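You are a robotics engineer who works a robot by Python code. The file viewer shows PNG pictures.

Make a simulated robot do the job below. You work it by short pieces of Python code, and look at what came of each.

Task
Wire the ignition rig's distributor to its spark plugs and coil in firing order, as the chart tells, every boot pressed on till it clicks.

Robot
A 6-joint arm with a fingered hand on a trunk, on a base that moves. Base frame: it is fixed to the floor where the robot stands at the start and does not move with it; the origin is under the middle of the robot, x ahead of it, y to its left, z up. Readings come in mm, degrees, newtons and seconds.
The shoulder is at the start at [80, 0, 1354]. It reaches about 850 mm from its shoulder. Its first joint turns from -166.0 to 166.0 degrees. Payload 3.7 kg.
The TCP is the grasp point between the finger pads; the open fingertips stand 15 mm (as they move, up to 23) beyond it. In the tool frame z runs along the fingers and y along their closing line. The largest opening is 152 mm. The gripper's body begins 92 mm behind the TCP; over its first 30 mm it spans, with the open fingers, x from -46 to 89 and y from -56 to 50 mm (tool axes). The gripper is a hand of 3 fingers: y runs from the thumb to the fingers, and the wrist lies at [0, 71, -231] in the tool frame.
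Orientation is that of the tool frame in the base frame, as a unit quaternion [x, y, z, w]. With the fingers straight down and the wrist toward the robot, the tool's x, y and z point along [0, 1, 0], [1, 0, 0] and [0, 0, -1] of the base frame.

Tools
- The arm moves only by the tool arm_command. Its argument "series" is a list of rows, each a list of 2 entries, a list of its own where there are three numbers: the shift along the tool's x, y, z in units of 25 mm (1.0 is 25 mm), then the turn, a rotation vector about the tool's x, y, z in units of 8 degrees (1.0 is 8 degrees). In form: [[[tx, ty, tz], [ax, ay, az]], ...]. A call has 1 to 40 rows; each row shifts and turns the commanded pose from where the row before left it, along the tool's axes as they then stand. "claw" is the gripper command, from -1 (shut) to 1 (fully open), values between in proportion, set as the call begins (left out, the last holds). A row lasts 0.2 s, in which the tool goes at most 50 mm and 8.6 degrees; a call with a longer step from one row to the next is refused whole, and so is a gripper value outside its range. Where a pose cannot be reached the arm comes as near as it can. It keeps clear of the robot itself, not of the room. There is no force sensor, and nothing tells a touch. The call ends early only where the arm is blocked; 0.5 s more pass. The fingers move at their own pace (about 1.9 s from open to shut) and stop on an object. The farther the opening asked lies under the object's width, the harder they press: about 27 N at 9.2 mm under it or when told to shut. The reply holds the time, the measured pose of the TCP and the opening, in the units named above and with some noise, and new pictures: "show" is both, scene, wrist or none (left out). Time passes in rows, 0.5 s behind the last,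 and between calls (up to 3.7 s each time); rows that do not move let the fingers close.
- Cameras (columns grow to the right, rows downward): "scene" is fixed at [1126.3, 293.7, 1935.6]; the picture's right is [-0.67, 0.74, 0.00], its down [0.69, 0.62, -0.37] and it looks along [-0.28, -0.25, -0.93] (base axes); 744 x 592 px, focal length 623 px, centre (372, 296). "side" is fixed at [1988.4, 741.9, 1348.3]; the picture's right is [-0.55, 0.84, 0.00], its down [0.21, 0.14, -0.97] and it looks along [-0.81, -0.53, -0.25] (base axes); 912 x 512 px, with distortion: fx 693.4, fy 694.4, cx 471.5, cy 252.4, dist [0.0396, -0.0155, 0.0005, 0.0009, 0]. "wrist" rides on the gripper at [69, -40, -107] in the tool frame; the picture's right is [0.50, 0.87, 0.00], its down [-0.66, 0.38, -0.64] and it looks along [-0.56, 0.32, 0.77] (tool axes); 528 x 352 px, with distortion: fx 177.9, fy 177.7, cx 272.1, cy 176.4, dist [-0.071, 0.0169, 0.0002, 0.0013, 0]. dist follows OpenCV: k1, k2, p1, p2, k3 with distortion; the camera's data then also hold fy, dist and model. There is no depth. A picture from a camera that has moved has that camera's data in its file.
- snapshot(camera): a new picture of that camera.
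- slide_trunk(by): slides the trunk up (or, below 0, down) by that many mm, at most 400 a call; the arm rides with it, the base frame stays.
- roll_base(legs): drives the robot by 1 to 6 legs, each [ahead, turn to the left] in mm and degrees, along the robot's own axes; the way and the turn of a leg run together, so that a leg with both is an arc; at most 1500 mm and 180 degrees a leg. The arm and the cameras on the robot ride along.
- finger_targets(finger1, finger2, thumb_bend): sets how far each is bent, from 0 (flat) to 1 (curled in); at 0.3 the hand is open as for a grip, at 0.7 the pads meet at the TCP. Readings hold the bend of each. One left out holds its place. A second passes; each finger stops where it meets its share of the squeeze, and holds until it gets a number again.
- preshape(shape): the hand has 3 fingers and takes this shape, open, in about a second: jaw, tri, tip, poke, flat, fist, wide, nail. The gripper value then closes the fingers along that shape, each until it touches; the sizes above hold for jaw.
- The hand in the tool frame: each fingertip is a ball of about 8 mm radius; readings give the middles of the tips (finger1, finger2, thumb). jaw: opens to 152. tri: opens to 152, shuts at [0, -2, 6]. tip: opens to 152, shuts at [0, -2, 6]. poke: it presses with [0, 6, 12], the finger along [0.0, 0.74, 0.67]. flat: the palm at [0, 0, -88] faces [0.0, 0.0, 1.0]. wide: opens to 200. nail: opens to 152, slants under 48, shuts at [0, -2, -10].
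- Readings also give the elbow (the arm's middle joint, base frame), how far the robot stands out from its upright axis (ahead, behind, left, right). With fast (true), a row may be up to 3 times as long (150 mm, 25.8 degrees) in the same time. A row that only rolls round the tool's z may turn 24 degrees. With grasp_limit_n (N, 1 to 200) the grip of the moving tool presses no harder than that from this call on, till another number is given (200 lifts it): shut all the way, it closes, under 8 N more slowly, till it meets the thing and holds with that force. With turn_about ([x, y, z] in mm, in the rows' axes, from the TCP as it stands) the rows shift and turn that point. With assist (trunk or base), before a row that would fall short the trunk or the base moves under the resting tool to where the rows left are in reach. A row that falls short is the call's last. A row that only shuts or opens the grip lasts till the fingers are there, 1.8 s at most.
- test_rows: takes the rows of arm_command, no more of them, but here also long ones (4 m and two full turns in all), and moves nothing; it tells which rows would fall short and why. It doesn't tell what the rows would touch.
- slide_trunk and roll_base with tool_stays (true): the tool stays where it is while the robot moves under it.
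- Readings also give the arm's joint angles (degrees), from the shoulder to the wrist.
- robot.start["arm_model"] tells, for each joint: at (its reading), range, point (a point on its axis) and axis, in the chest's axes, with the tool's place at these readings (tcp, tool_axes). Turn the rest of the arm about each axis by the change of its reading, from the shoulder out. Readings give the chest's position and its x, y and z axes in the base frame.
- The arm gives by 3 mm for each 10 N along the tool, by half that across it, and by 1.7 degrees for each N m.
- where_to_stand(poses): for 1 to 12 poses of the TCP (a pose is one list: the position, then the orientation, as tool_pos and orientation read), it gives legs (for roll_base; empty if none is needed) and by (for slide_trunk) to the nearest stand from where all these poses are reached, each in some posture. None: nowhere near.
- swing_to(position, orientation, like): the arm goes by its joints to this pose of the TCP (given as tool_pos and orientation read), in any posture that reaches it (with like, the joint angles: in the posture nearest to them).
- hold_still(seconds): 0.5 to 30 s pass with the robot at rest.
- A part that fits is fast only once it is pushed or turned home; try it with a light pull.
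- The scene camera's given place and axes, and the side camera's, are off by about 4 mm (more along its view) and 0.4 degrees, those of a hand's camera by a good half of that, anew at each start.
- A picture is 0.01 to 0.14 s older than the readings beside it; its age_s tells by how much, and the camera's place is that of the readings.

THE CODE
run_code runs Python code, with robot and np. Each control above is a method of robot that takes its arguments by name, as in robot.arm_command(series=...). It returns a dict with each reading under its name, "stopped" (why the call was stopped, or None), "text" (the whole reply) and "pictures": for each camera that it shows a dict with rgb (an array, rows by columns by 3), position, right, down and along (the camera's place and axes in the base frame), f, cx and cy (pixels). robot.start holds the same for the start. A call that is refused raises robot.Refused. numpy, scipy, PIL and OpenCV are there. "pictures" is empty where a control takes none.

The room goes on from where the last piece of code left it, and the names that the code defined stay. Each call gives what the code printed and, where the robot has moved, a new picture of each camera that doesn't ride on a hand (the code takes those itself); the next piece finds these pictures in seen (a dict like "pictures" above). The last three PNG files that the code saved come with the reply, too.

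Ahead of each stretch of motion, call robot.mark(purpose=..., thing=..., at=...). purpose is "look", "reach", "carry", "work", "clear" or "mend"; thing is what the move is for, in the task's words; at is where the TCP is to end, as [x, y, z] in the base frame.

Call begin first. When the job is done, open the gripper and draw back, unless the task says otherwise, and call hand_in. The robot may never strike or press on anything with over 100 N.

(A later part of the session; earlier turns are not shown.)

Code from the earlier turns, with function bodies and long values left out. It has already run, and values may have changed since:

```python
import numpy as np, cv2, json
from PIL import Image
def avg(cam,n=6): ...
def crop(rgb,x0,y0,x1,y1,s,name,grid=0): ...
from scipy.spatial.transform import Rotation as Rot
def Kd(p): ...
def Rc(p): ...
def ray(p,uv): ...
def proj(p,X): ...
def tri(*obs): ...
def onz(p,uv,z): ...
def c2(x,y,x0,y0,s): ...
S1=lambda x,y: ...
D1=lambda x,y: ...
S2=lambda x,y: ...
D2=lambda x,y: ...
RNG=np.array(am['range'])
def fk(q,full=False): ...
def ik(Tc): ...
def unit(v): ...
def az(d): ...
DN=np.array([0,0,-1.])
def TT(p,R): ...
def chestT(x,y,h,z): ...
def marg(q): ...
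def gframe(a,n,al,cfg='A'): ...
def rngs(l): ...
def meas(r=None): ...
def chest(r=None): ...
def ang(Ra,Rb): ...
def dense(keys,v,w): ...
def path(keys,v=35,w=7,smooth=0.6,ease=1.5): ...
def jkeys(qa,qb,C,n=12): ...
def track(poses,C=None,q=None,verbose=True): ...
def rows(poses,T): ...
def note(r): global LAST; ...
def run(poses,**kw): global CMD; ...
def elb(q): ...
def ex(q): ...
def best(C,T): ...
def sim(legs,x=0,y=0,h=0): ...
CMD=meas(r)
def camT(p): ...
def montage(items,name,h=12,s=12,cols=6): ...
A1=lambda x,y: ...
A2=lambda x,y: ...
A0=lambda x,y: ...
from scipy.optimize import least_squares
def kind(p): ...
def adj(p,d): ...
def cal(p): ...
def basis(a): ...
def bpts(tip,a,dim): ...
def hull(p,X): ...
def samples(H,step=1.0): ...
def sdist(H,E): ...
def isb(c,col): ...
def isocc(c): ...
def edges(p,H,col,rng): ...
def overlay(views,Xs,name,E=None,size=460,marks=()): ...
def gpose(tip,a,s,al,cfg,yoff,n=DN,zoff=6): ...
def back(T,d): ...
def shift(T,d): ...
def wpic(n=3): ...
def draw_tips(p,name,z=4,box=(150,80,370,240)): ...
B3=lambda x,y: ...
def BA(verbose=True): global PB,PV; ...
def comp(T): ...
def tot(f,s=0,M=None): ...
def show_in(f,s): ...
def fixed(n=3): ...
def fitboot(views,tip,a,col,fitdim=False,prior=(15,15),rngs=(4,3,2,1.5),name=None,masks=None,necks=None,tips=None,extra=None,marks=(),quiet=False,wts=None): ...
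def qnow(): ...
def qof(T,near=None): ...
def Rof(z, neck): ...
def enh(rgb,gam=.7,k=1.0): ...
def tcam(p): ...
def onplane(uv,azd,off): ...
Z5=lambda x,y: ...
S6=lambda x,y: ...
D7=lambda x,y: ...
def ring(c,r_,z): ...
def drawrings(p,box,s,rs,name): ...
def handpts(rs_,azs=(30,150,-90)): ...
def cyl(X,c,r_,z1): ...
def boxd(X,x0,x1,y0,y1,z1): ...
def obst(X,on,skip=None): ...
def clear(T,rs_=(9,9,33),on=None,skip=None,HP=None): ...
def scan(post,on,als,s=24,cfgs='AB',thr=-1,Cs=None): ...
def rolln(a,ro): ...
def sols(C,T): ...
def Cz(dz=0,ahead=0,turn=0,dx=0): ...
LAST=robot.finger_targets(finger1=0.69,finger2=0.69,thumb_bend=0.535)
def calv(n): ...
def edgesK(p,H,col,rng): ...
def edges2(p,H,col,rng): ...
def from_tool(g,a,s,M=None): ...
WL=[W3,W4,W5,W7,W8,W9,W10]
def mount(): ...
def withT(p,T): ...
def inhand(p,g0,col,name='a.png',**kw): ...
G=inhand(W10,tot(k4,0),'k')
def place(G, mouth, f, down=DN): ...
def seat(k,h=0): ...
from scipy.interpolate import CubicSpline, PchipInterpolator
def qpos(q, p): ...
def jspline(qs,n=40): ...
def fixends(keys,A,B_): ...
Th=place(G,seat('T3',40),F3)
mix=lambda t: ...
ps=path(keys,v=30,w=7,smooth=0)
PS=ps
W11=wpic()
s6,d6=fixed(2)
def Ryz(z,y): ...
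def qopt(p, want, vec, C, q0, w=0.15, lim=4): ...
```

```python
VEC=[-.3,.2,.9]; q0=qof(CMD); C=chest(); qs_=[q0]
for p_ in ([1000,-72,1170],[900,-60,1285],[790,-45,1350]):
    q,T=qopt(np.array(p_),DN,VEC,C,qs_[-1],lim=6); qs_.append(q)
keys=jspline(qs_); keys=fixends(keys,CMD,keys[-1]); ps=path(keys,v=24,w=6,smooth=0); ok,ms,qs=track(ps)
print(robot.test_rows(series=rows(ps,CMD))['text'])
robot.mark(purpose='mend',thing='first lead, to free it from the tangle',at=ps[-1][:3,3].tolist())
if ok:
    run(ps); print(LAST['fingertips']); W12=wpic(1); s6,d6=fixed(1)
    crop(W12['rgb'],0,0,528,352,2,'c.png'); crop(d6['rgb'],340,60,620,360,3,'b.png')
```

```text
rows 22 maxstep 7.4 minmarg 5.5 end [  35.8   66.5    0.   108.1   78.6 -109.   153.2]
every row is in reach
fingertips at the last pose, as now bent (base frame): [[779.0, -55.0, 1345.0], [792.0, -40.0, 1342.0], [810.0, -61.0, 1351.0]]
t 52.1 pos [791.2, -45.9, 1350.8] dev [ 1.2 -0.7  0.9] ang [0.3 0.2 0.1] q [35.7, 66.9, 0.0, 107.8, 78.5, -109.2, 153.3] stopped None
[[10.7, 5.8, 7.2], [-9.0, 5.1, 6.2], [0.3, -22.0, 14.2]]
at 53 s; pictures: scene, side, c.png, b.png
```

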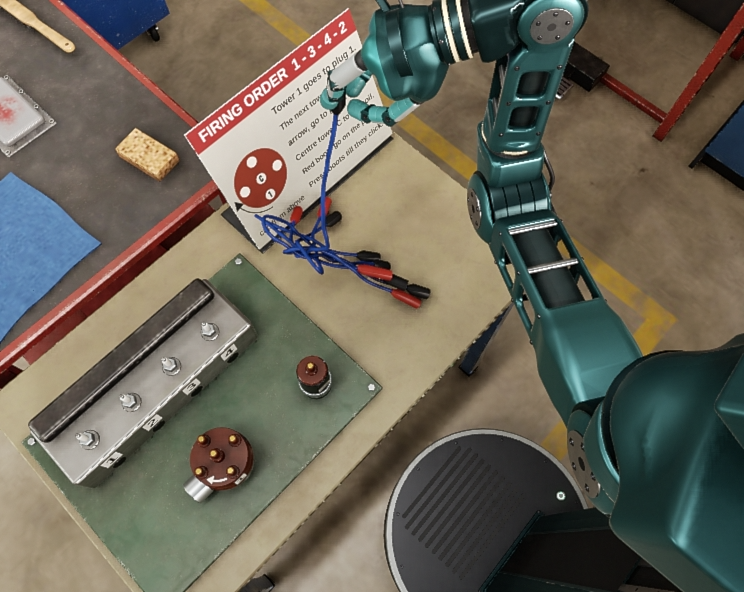

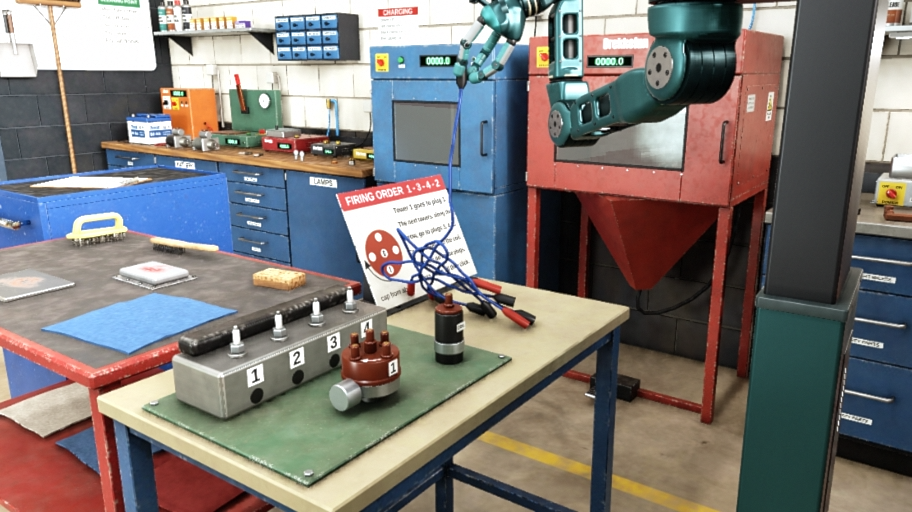

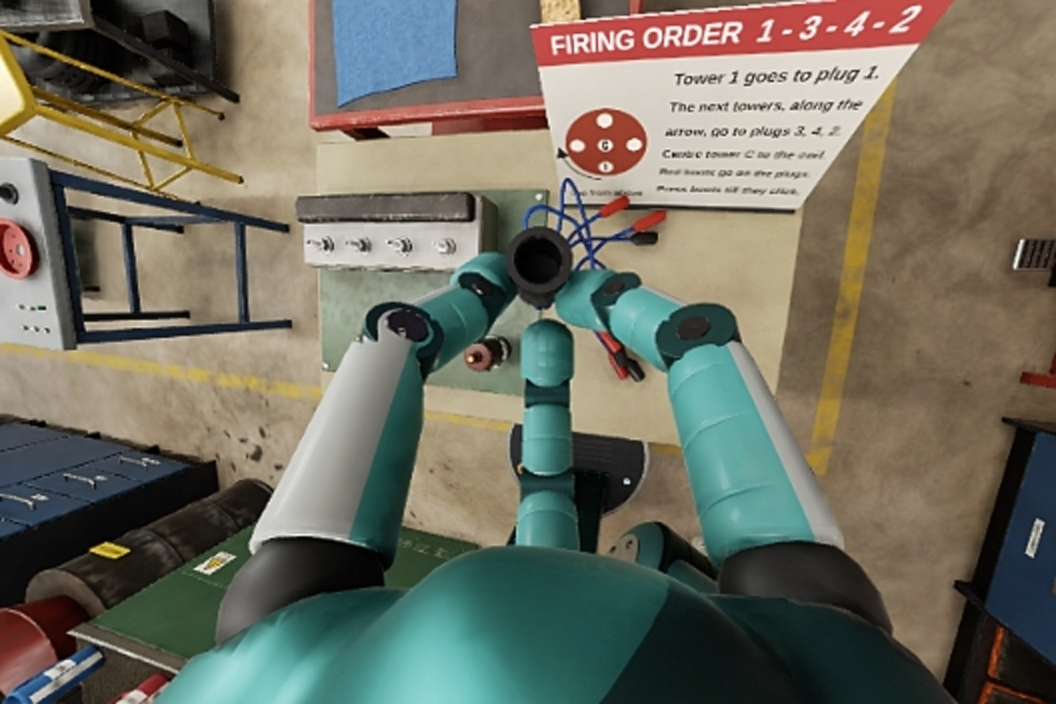

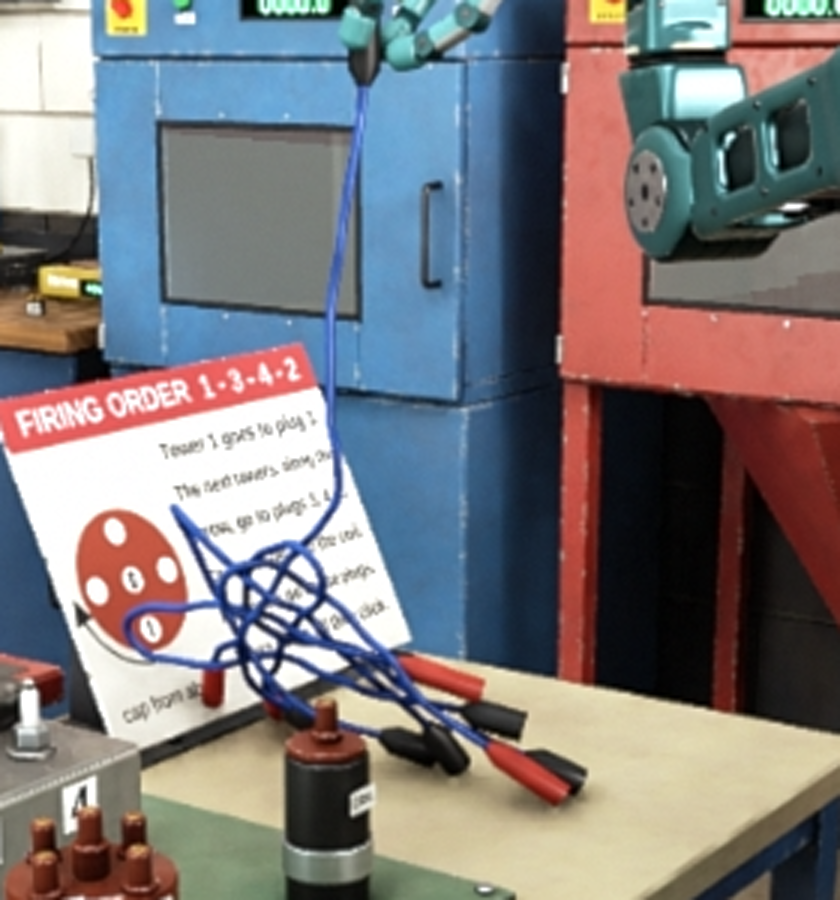

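```python
q,T=qopt(np.array([765,-20,1470]),DN,VEC,chest(),qnow(),lim=6)
ps=path([CMD,T],v=22,w=6); ok,ms,qs=track(ps)
robot.mark(purpose='mend',thing='first lead, to free it from the tangle',at=ps[-1][:3,3].tolist())
if ok:
    run(ps); print(LAST['fingertips']); W12=wpic(1); s6,d6=fixed(1)
    crop(W12['rgb'],150,60,400,240,4,'c.png'); crop(d6['rgb'],370,140,580,350,5,'b.png')
```

```text
rows 8 maxstep 3.0 minmarg 5.7 end [  41.8   85.7    0.    92.8   87.1 -109.   156.5]
t 55.6 pos [764.3, -19.8, 1470.6] dev [-0.7  0.3  0.6] ang [ 0.3 -0.2  0.3] q [41.7, 85.9, 0.0, 92.4, 87.2, -109.0, 156.6] stopped None
[[10.7, 5.8, 7.2], [-9.0, 5.1, 6.2], [0.3, -22.0, 14.2]]
at 57 s; pictures: scene, side, c.png, b.png
```

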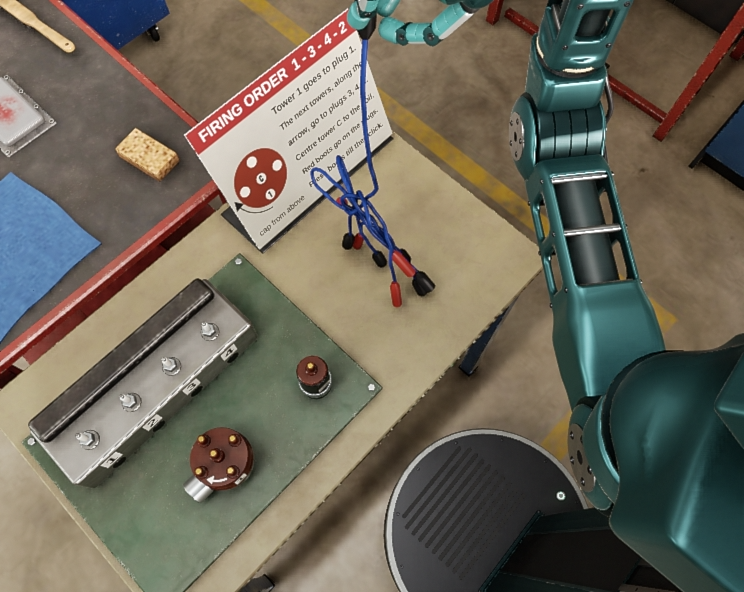

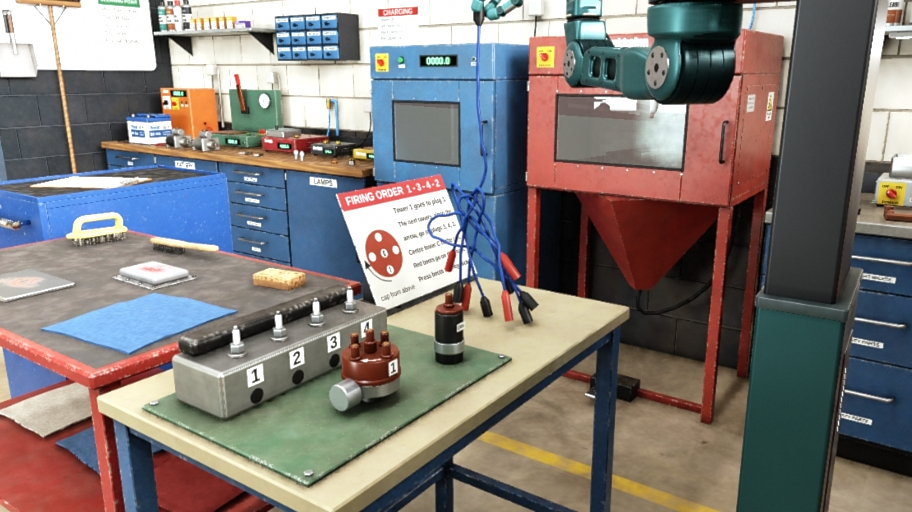

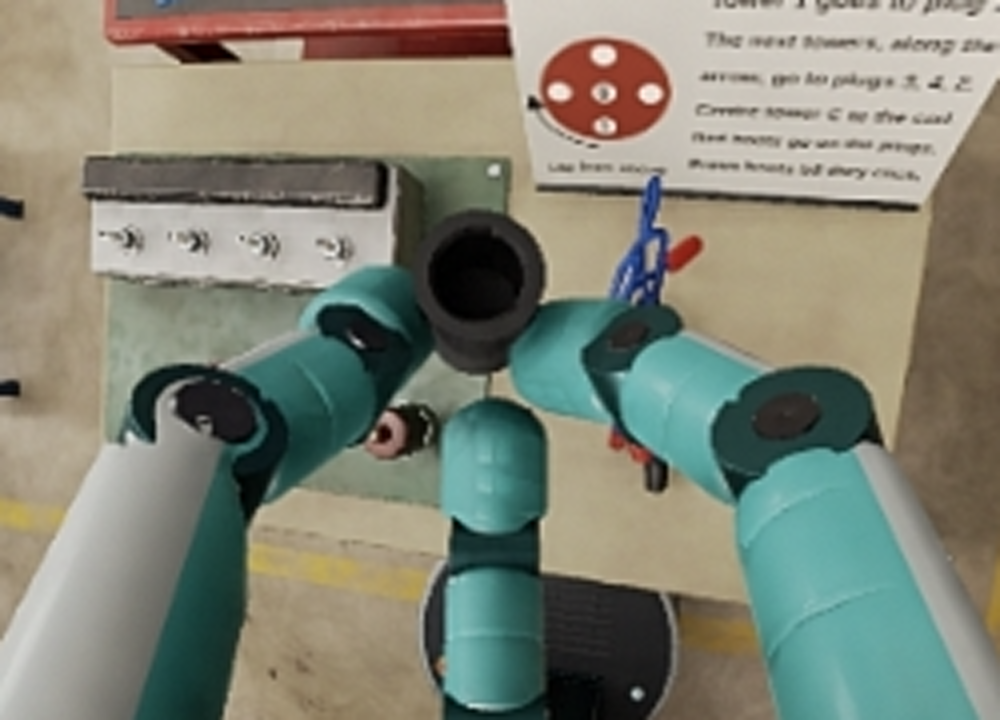

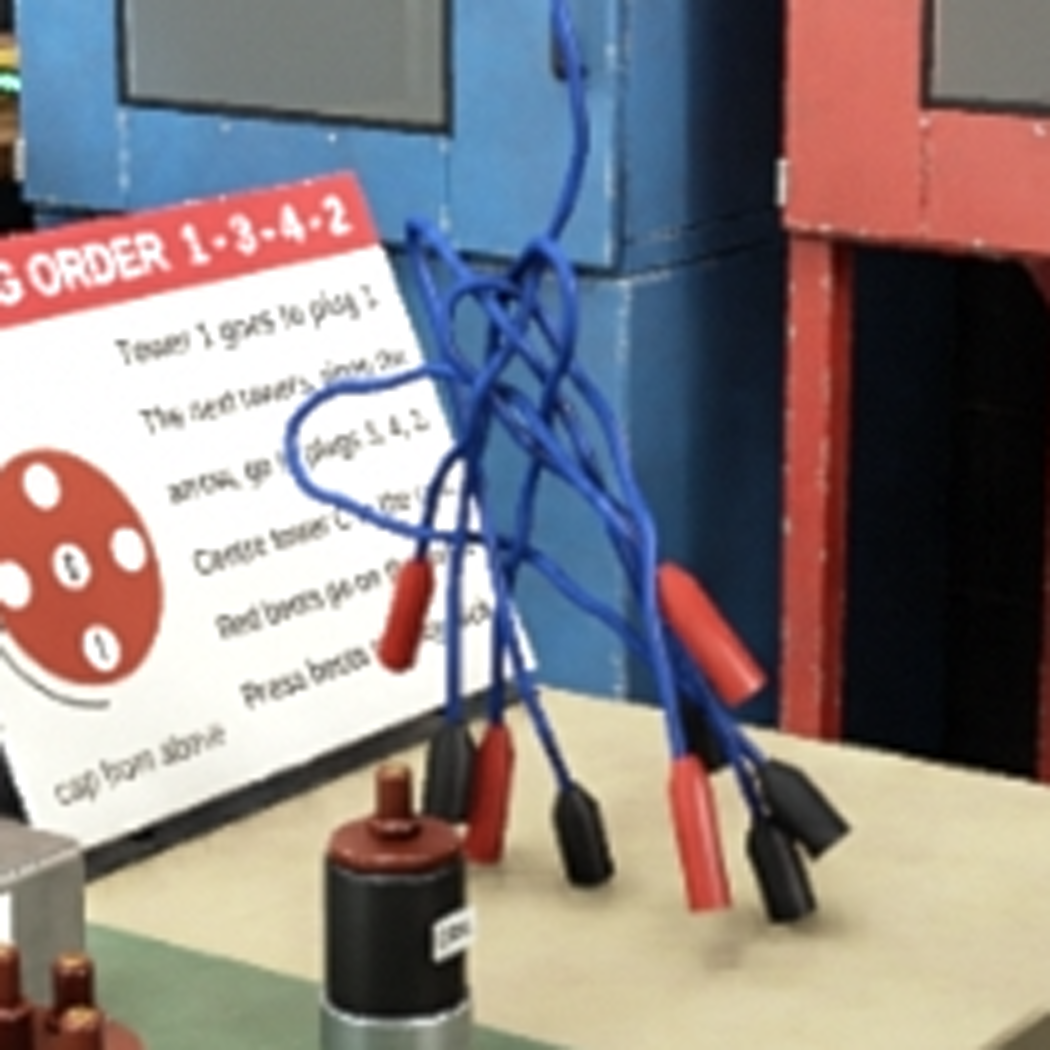

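```python
def shake(d,n,end=None):
    B0=CMD.copy(); ps=[]
    for i in range(n): ps+=[shift(B0,d),B0]
    if end is not None: ps+=[shift(B0,np.array(end)*t) for t in (.5,1)]
    return ps
ps=shake([0,0,75],4); ok,ms,qs=track(ps)
robot.mark(purpose='mend',thing='first lead, to shake it free of the tangle',at=CMD[:3,3].tolist())
if ok and min(marg(q) for q in qs)>1:
    run(ps,fast=True); print(LAST['fingertips']); W12=wpic(1); s6,d6=fixed(1)
    crop(W12['rgb'],150,60,400,240,4,'c.png'); crop(d6['rgb'],370,140,580,350,5,'b.png')
```

```text
rows 8 maxstep 15.4 minmarg 6.0 end [  41.8   85.7    0.    92.9   87.1 -109.   156.6]
t 59.7 pos [764.6, -20.3, 1469.1] dev [-0.4 -0.2 -0.9] ang [ 0.2 -0.2  0.2] q [41.6, 85.7, 0.0, 93.0, 87.3, -108.9, 157.0] stopped None
[[8.4, 4.3, 5.8], [-8.9, 4.9, 7.4], [-0.2, -11.1, 10.8]]
at 60 s; pictures: scene, side, c.png, b.png
```

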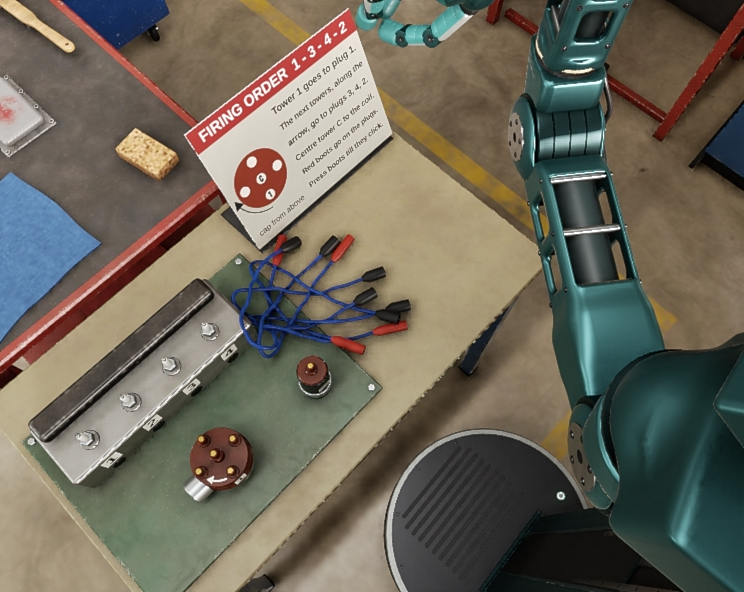

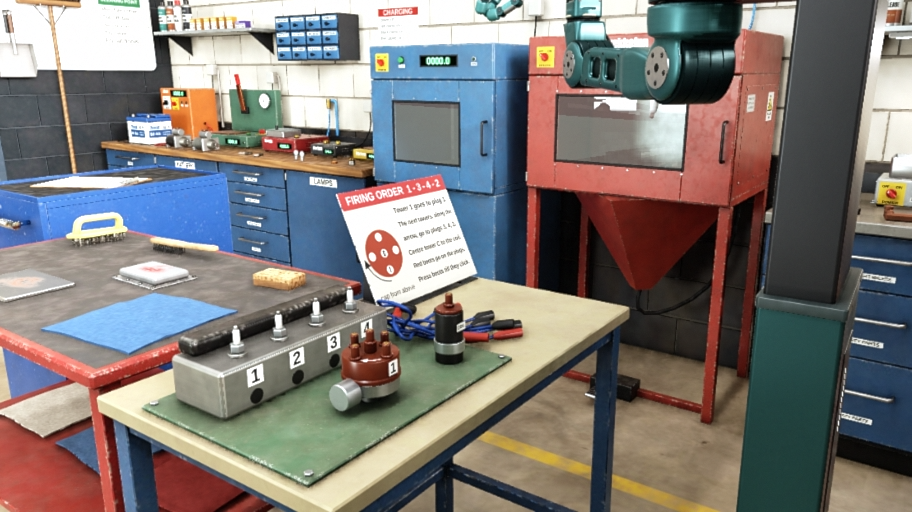

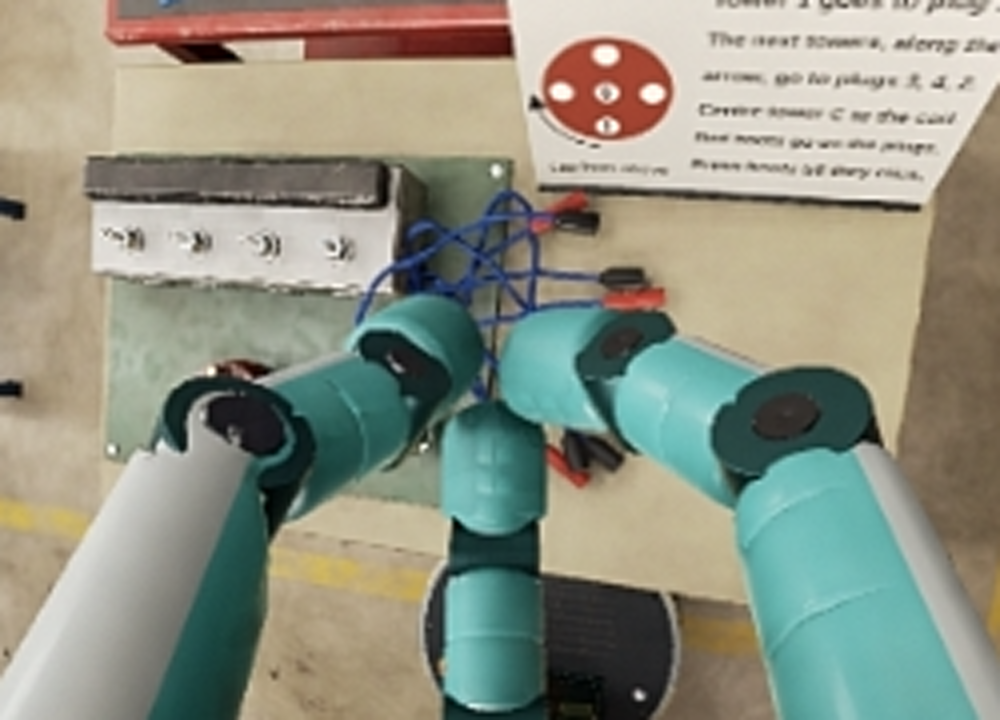

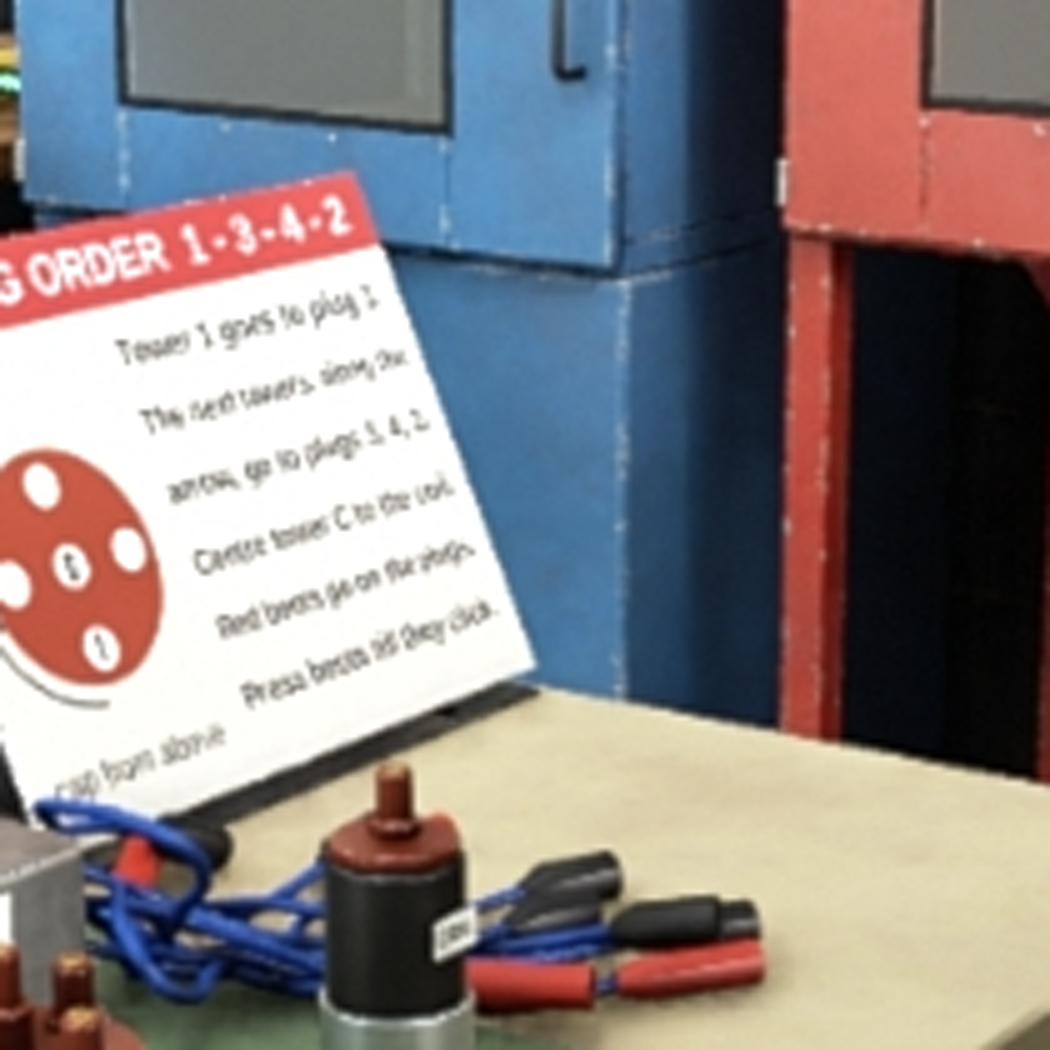

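```python
s5,d5=fixed(12)
crop(enh(s5['rgb'],.8,.6),220,220,420,370,7,'a.png',10); crop(enh(s5['rgb']),225,250,330,362,11,'b.png',10); crop(enh(d5['rgb'],.8,.6),365,285,530,350,8,'c.png',10)
```

```text
at 60 s; pictures: a.png, b.png, c.png
```

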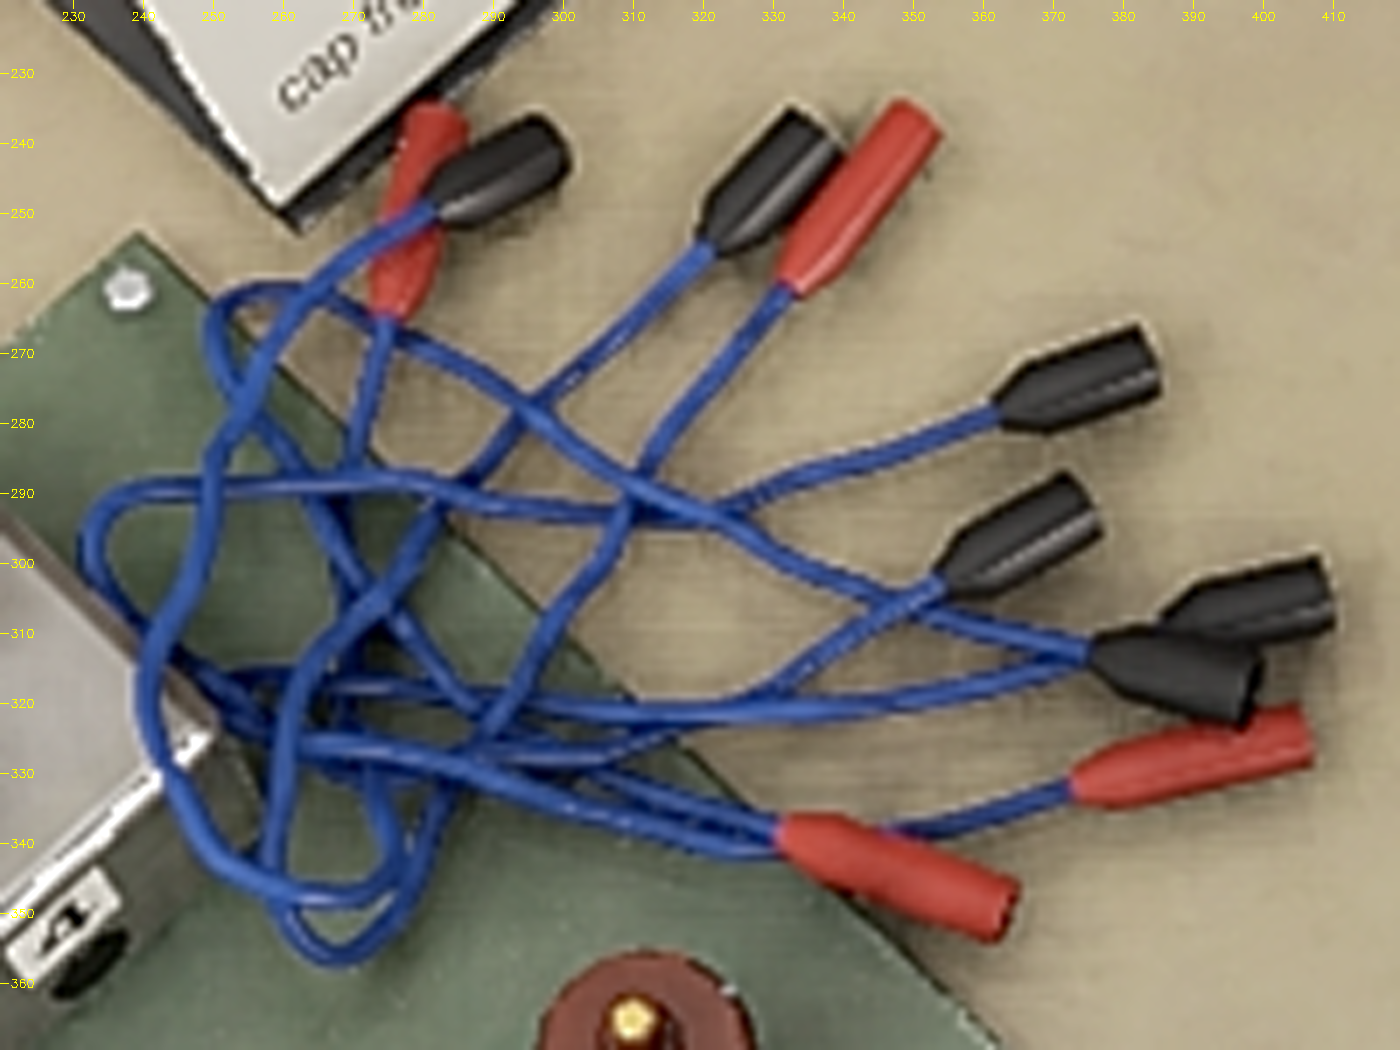

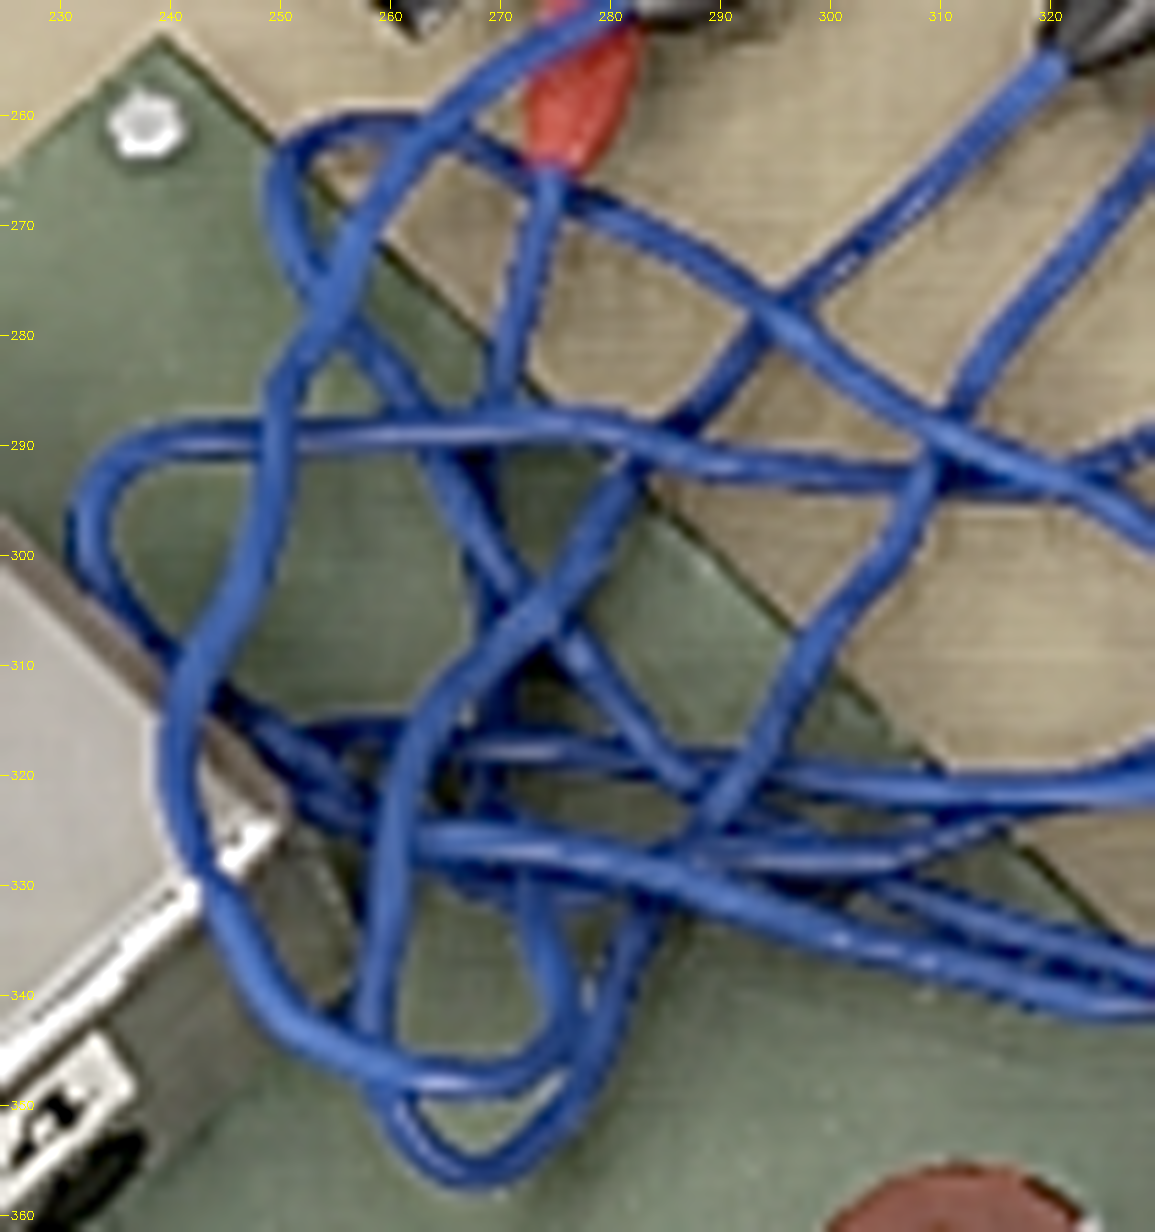

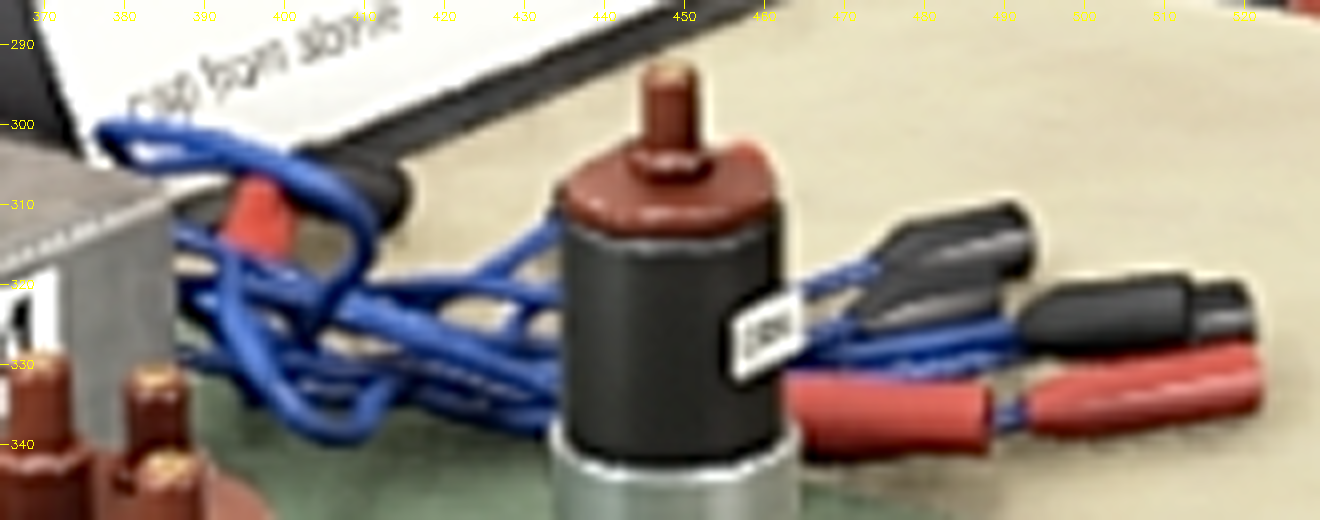

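```python
def densep(pl,n=300):
    pl=np.array(pl,float); d=np.r_[0,np.cumsum(np.linalg.norm(np.diff(pl,axis=0),axis=1))]; return CubicSpline(d,pl)(np.linspace(0,d[-1],n))
def curve3(pa,la,pb,lb,zr=(815,1010)):
    B_=densep(lb); out=[]; zs=np.arange(*zr,1.)
    for uv in la:
        X=np.array([onz(pa,uv,z) for z in zs]); d=np.linalg.norm(proj(pb,X)[:,None]-B_[None],axis=2).min(1)
        loc=[i for i in range(1,len(d)-1) if d[i]<=d[i-1] and d[i]<d[i+1] and d[i]<1.5]; print(uv,[X[i].round().tolist() for i in loc])
D8=lambda x,y:c2(x,y,365,285,8)
lb=[D8(*q) for q in [(305,180),(230,160),(150,160),(108,135),(150,126),(250,150),(330,185),(370,225),(355,275),(310,320)]]
curve3(s5,[(282,250),(272,254),(264,261),(257,272),(251,284),(249,294),(247,303),(242,312),(240,320),(243,330),(249,341),(257,346),(266,348),(274,346),(276,340),(273,331)],d5,lb)
print('L3 bend',tri((s5,(268,356)),(d5,D8(335,435))))
```

```text
(282, 250) [[857.0, -187.0, 850.0]]
(272, 254) [[878.0, -191.0, 858.0], [879.0, -189.0, 864.0]]
(264, 261) [[900.0, -190.0, 863.0], [902.0, -184.0, 875.0]]
(257, 272) [[927.0, -178.0, 875.0], [929.0, -173.0, 886.0]]
(251, 284) [[953.0, -163.0, 887.0], [954.0, -160.0, 895.0]]
(249, 294) [[970.0, -148.0, 895.0], [971.0, -145.0, 902.0]]
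(247, 303) [[985.0, -135.0, 902.0], [986.0, -132.0, 909.0]]
(242, 312) [[1004.0, -125.0, 913.0]]
(240, 320) [[1018.0, -114.0, 919.0]]
(243, 330) [[1027.0, -97.0, 920.0], [1027.0, -94.0, 927.0]]
(249, 341) [[1034.0, -74.0, 923.0], [1035.0, -70.0, 933.0]]
(257, 346) [[1031.0, -56.0, 927.0], [1031.0, -55.0, 929.0]]
(266, 348) [[1023.0, -43.0, 923.0]]
(274, 346) [[1008.0, -46.0, 892.0], [1010.0, -40.0, 911.0]]
(276, 340) [[998.0, -52.0, 891.0], [999.0, -47.0, 904.0]]
(273, 331) [[987.0, -74.0, 871.0], [992.0, -62.0, 907.0]]
L3 bend (array([1021.4,  -47.5,  857.9]), [np.float64(4.938791387956349), np.float64(4.938791387956583)])
at 60 s; pictures: none, as the robot has not moved
```

```python
Pa=np.array([1031,-58,926.]); sd_=unit([-.33,.94,0])
for sg in (1,-1):
    x=sd_*sg; R=np.array([x,np.cross(DN,x),DN]).T; T=TT(Pa-R@[0,-17,-13],R); print(sg,ik(np.linalg.inv(chest())@T),clear(T,(12,12,47)),clear(T,(8,8,8)))
x=-sd_; R=np.array([x,np.cross(DN,x),DN]).T; Tg=TT(Pa-R@[0,-17,-13],R); Tpre=back(Tg,65)
qp=qof(Tpre); keys=fixends(jspline([qof(CMD),qpos((qof(CMD)+qp)/2,[930,-50,1230]),qp]),CMD,Tpre); ps=path(keys,v=42,w=8,smooth=0); ok,ms,qs=track(ps)
print(min(clear(T,(12,12,47))[0] for T in ps))
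robot.mark(purpose='mend',thing='arch of the top lead in the tangle',at=Tg[:3,3].tolist())
if ok and ms<14:
    LAST=robot.finger_targets(finger1=0.68,finger2=0.68,thumb_bend=0.5)
    run(ps); W13=wpic(); crop(W13['rgb'],0,0,528,352,2,'c.png')
    im=cv2.resize(W13['rgb'],None,fx=2,fy=2,interpolation=cv2.INTER_CUBIC)
    for uv in [(243,330),(249,341),(257,346),(266,348)]:
        for z in (910,920,930,940): e=proj(cal(W13),onz(s5,uv,z))*2+.5; cv2.circle(im,(int(e[0]),int(e[1])),2,(255,255,0) if z!=930 else (255,0,0),-1)
    Image.fromarray(im).save('c.png')
```

```text
1 [array([ -23.7,   37.1,    0. ,   69.3,  -41.7, -105.8,  -96.8])] (23.7, 'block', 'th') (25.2, 'block', 'f2')
-1 [array([  -3.6,   40.2,    0. ,   63.3,   41.3, -109.8,   87.5])] (7.6, 'block', 'f1') (8.2, 'block', 'f1')
Traceback (most recent call last):
  File "code53", line 6, in <module>
    qp=qof(Tpre); keys=fixends(jspline([qof(CMD),qpos((qof(CMD)+qp)/2,[930,-50,1230]),qp]),CMD,Tpre); ps=path(keys,v=42,w=8,smooth=0); ok,ms,qs=track(ps)
                                                       ~~~~~~~~^~~
TypeError: unsupported operand type(s) for +: 'float' and 'NoneType'
at 60 s; pictures: none, as the robot has not moved
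```

```python
Pa=np.array([1029,-55,926.]); z=unit([.14,-.22,-1]); x=unit(-sd_-z*(-sd_@z)); R=np.array([x,np.cross(z,x),z]).T; Tg=TT(Pa-R@[0,-17,-13],R); Tpre=back(Tg,62)
print(qof(Tg),qof(Tpre),clear(Tg,(12,12,47)),clear(Tg,(8,8,8)))
qp=qof(Tpre); keys=fixends(jspline([qof(CMD),qpos((qof(CMD)+qp)/2,[930,-50,1230]),qp]),CMD,Tpre); ps=path(keys,v=42,w=8,smooth=0); ok,ms,qs=track(ps)
print(min(clear(T,(12,12,47))[0] for T in ps))
robot.mark(purpose='mend',thing='arch of the top lead in the tangle',at=Tg[:3,3].tolist())
if ok and ms<14:
    LAST=robot.finger_targets(finger1=0.68,finger2=0.68,thumb_bend=0.5)
    run(ps); W13=wpic()
    im=cv2.resize(W13['rgb'],None,fx=2,fy=2,interpolation=cv2.INTER_CUBIC)
    for uv in [(243,330),(249,341),(257,346),(266,348)]:
        for z in (910,920,930,940): e=proj(cal(W13),onz(s5,uv,z))*2+.5; cv2.circle(im,(int(e[0]),int(e[1])),2,(255,255,0) if z!=930 else (255,0,0),-1)
    Image.fromarray(im).save('c.png')
```

```text
[  -0.2   29.9    0.    79.8   47.5 -105.7   82.2] [   0.8   31.     0.    91.5   51.3 -114.8   91.9] (11.3, 'block', 'f1') (12.4, 'block', 'f1')
rows 16 maxstep 7.0 minmarg 0.2 end [   0.8   31.     0.    91.5   51.3 -114.8   91.9]
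53.3
t 65.3 pos [1006.6, -48.8, 971.9] dev [ 0.3  1.4 -0.5] ang [-0.1 -0.2  0.1] q [0.7, 30.9, 0.0, 91.9, 51.5, -114.9, 92.2] stopped None
at 65 s; pictures: scene, side, c.png
```

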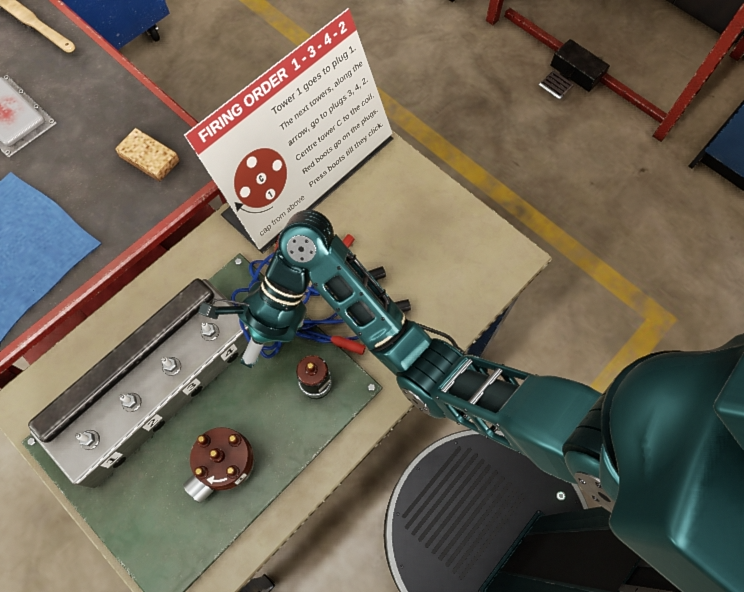

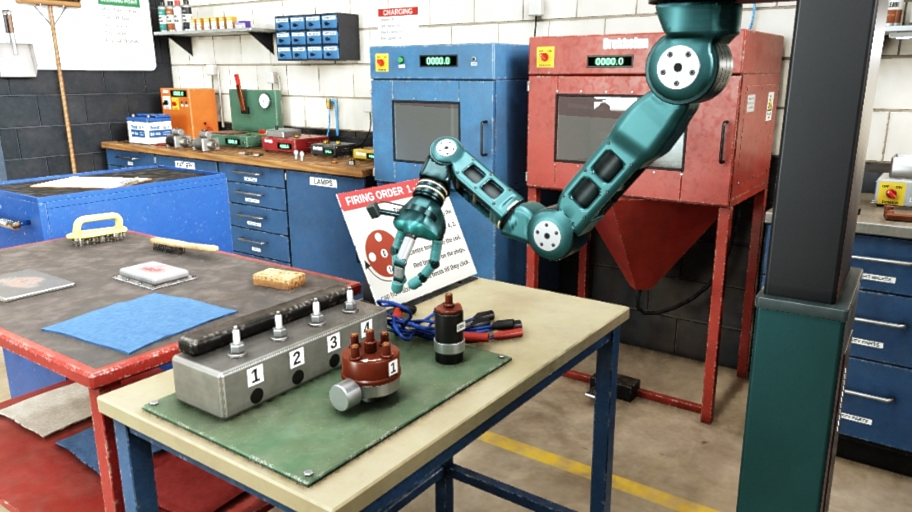

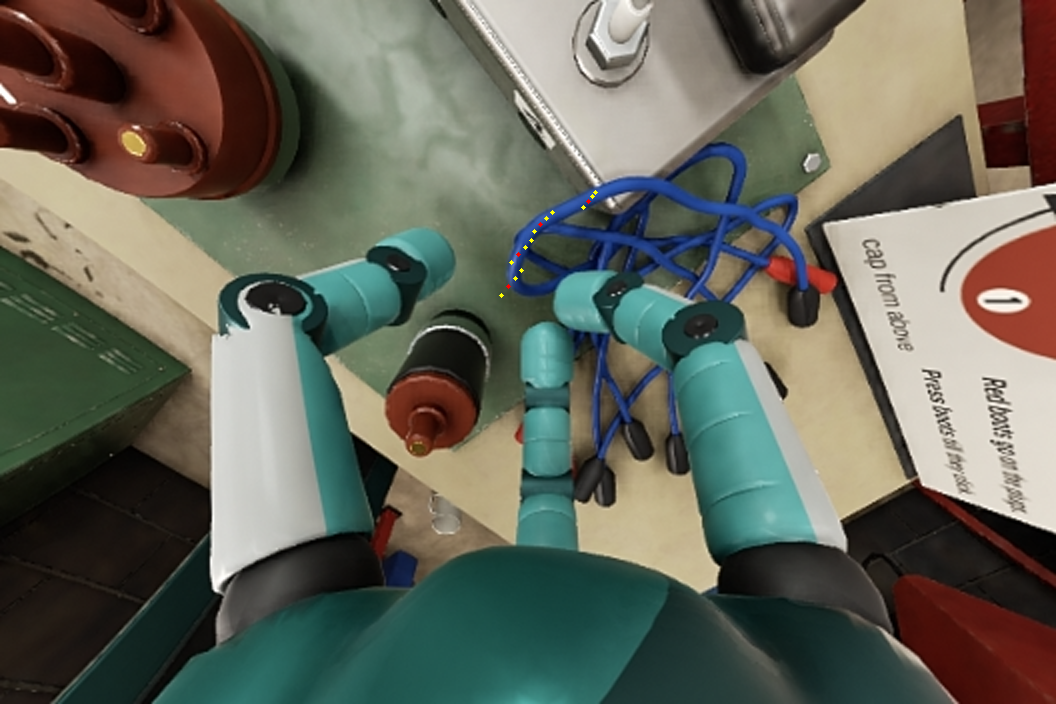

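```python
robot.mark(purpose='mend',thing='arch of the top lead in the tangle',at=Tg[:3,3].tolist())
run(path([CMD,Tg],v=22)); W14=wpic(1)
run([CMD.copy()],claw=-1); print(LAST['fingertips'],LAST['bend'],LAST['gripper_width'],LAST['shape'])
W15=wpic(1); crop(np.hstack([W14['rgb'][60:250,170:380],W15['rgb'][60:250,170:380]]),0,0,420,190,3,'a.png')
WL+=[W11,W12,W13,W14]
```

```text
t 66.7 pos [1015.6, -62.0, 914.7] dev [0.9 1.4 2.3] ang [-0.1 -0.2  0.1] q [-0.3, 29.7, 0.0, 80.3, 47.7, -105.8, 82.5] stopped None
t 69.2 pos [1015.7, -62.0, 914.7] dev [1.  1.4 2.3] ang [-0.1 -0.2  0.1] q [-0.3, 29.8, 0.0, 80.3, 47.7, -105.8, 82.5] stopped None
[[6.8, 3.9, 9.5], [-6.4, 4.3, 9.5], [-0.2, -10.0, 7.1]] [0.69, 0.69, 0.7] 0.0 jaw
at 69 s; pictures: scene, side, a.png
```

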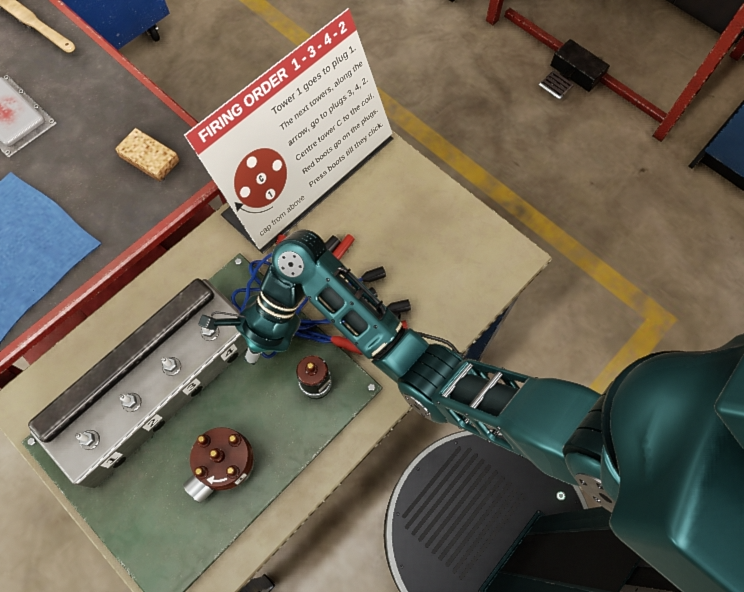

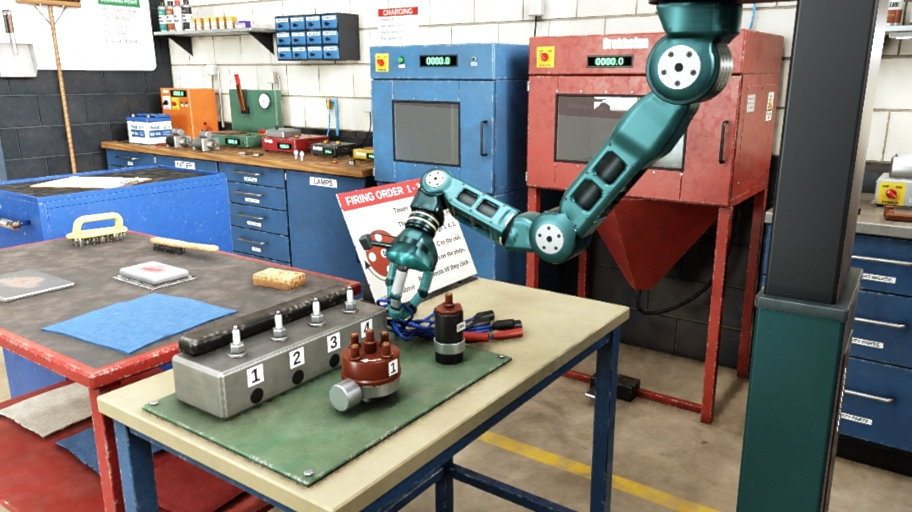

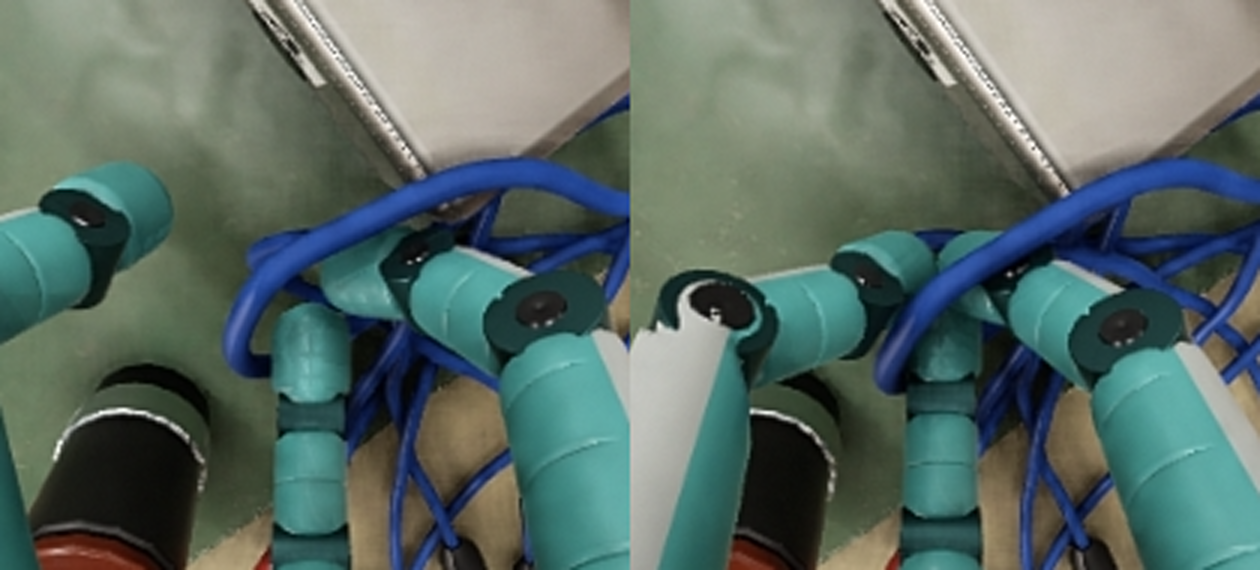

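```python
q0=qof(CMD); C=chest(); qs_=[q0]
for p_ in ([1005,-58,1030],[920,-45,1150],[810,-30,1210],[725,-20,1235]):
    q,T=qopt(np.array(p_),DN,[0,0,1],C,qs_[-1]+[0,0,0,0,0,0,12],w=.35,lim=5); qs_.append(q); print(q,T[:3,2]*100,T[:3,0]*100)
keys=jspline(qs_); keys=fixends(keys,CMD,keys[-1]); ps=path(keys,v=26,w=6,smooth=0); ok,ms,qs=track(ps)
print(robot.test_rows(series=rows(ps,CMD))['text'])
robot.mark(purpose='mend',thing='first lead, to free it from the tangle',at=ps[-1][:3,3].tolist())
if ok and ms<14:
    run(ps); print(LAST['fingertips']); W12=wpic(1); s6,d6=fixed(1)
    crop(W12['rgb'],0,0,528,352,2,'c.png'); crop(d6['rgb'],370,90,600,350,4,'b.png')
```

```text
[  -1.    37.1    0.    95.4   45.1 -110.   126.2] [  5.4  -7.1 -99.6] [-19. -98.   6.]
[  12.4   40.7    0.   118.6   44.6 -110.   162.1] [ 17.9 -21.4 -96. ] [-75.1 -66.1   0.7]
[  30.7   47.2    0.   118.6   58.  -110.   167. ] [ 22.1 -32.3 -92. ] [-83.5 -55.   -0.7]
[  41.    53.     0.   111.1   60.4 -110.   167. ] [ 20.  -33.5 -92.1] [-90.2 -43.   -3.9]
rows 22 maxstep 8.4 minmarg 5.0 end [  41.    53.     0.   111.1   60.4 -110.   167. ]
every row is in reach
fingertips at the last pose, as now bent (base frame): [[718.0, -23.0, 1225.0], [730.0, -18.0, 1226.0], [729.0, -32.0, 1233.0]]
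t 74.1 pos [724.5, -21.3, 1236.0] dev [-0.2 -0.7  1.4] ang [ 0.  -0.1 -0. ] q [40.9, 53.1, 0.0, 111.4, 60.6, -110.2, 167.4] stopped None
[[5.8, 3.7, 9.3], [-4.3, 3.1, 7.6], [-0.6, -4.6, 6.3]]
at 75 s; pictures: scene, side, c.png, b.png
```

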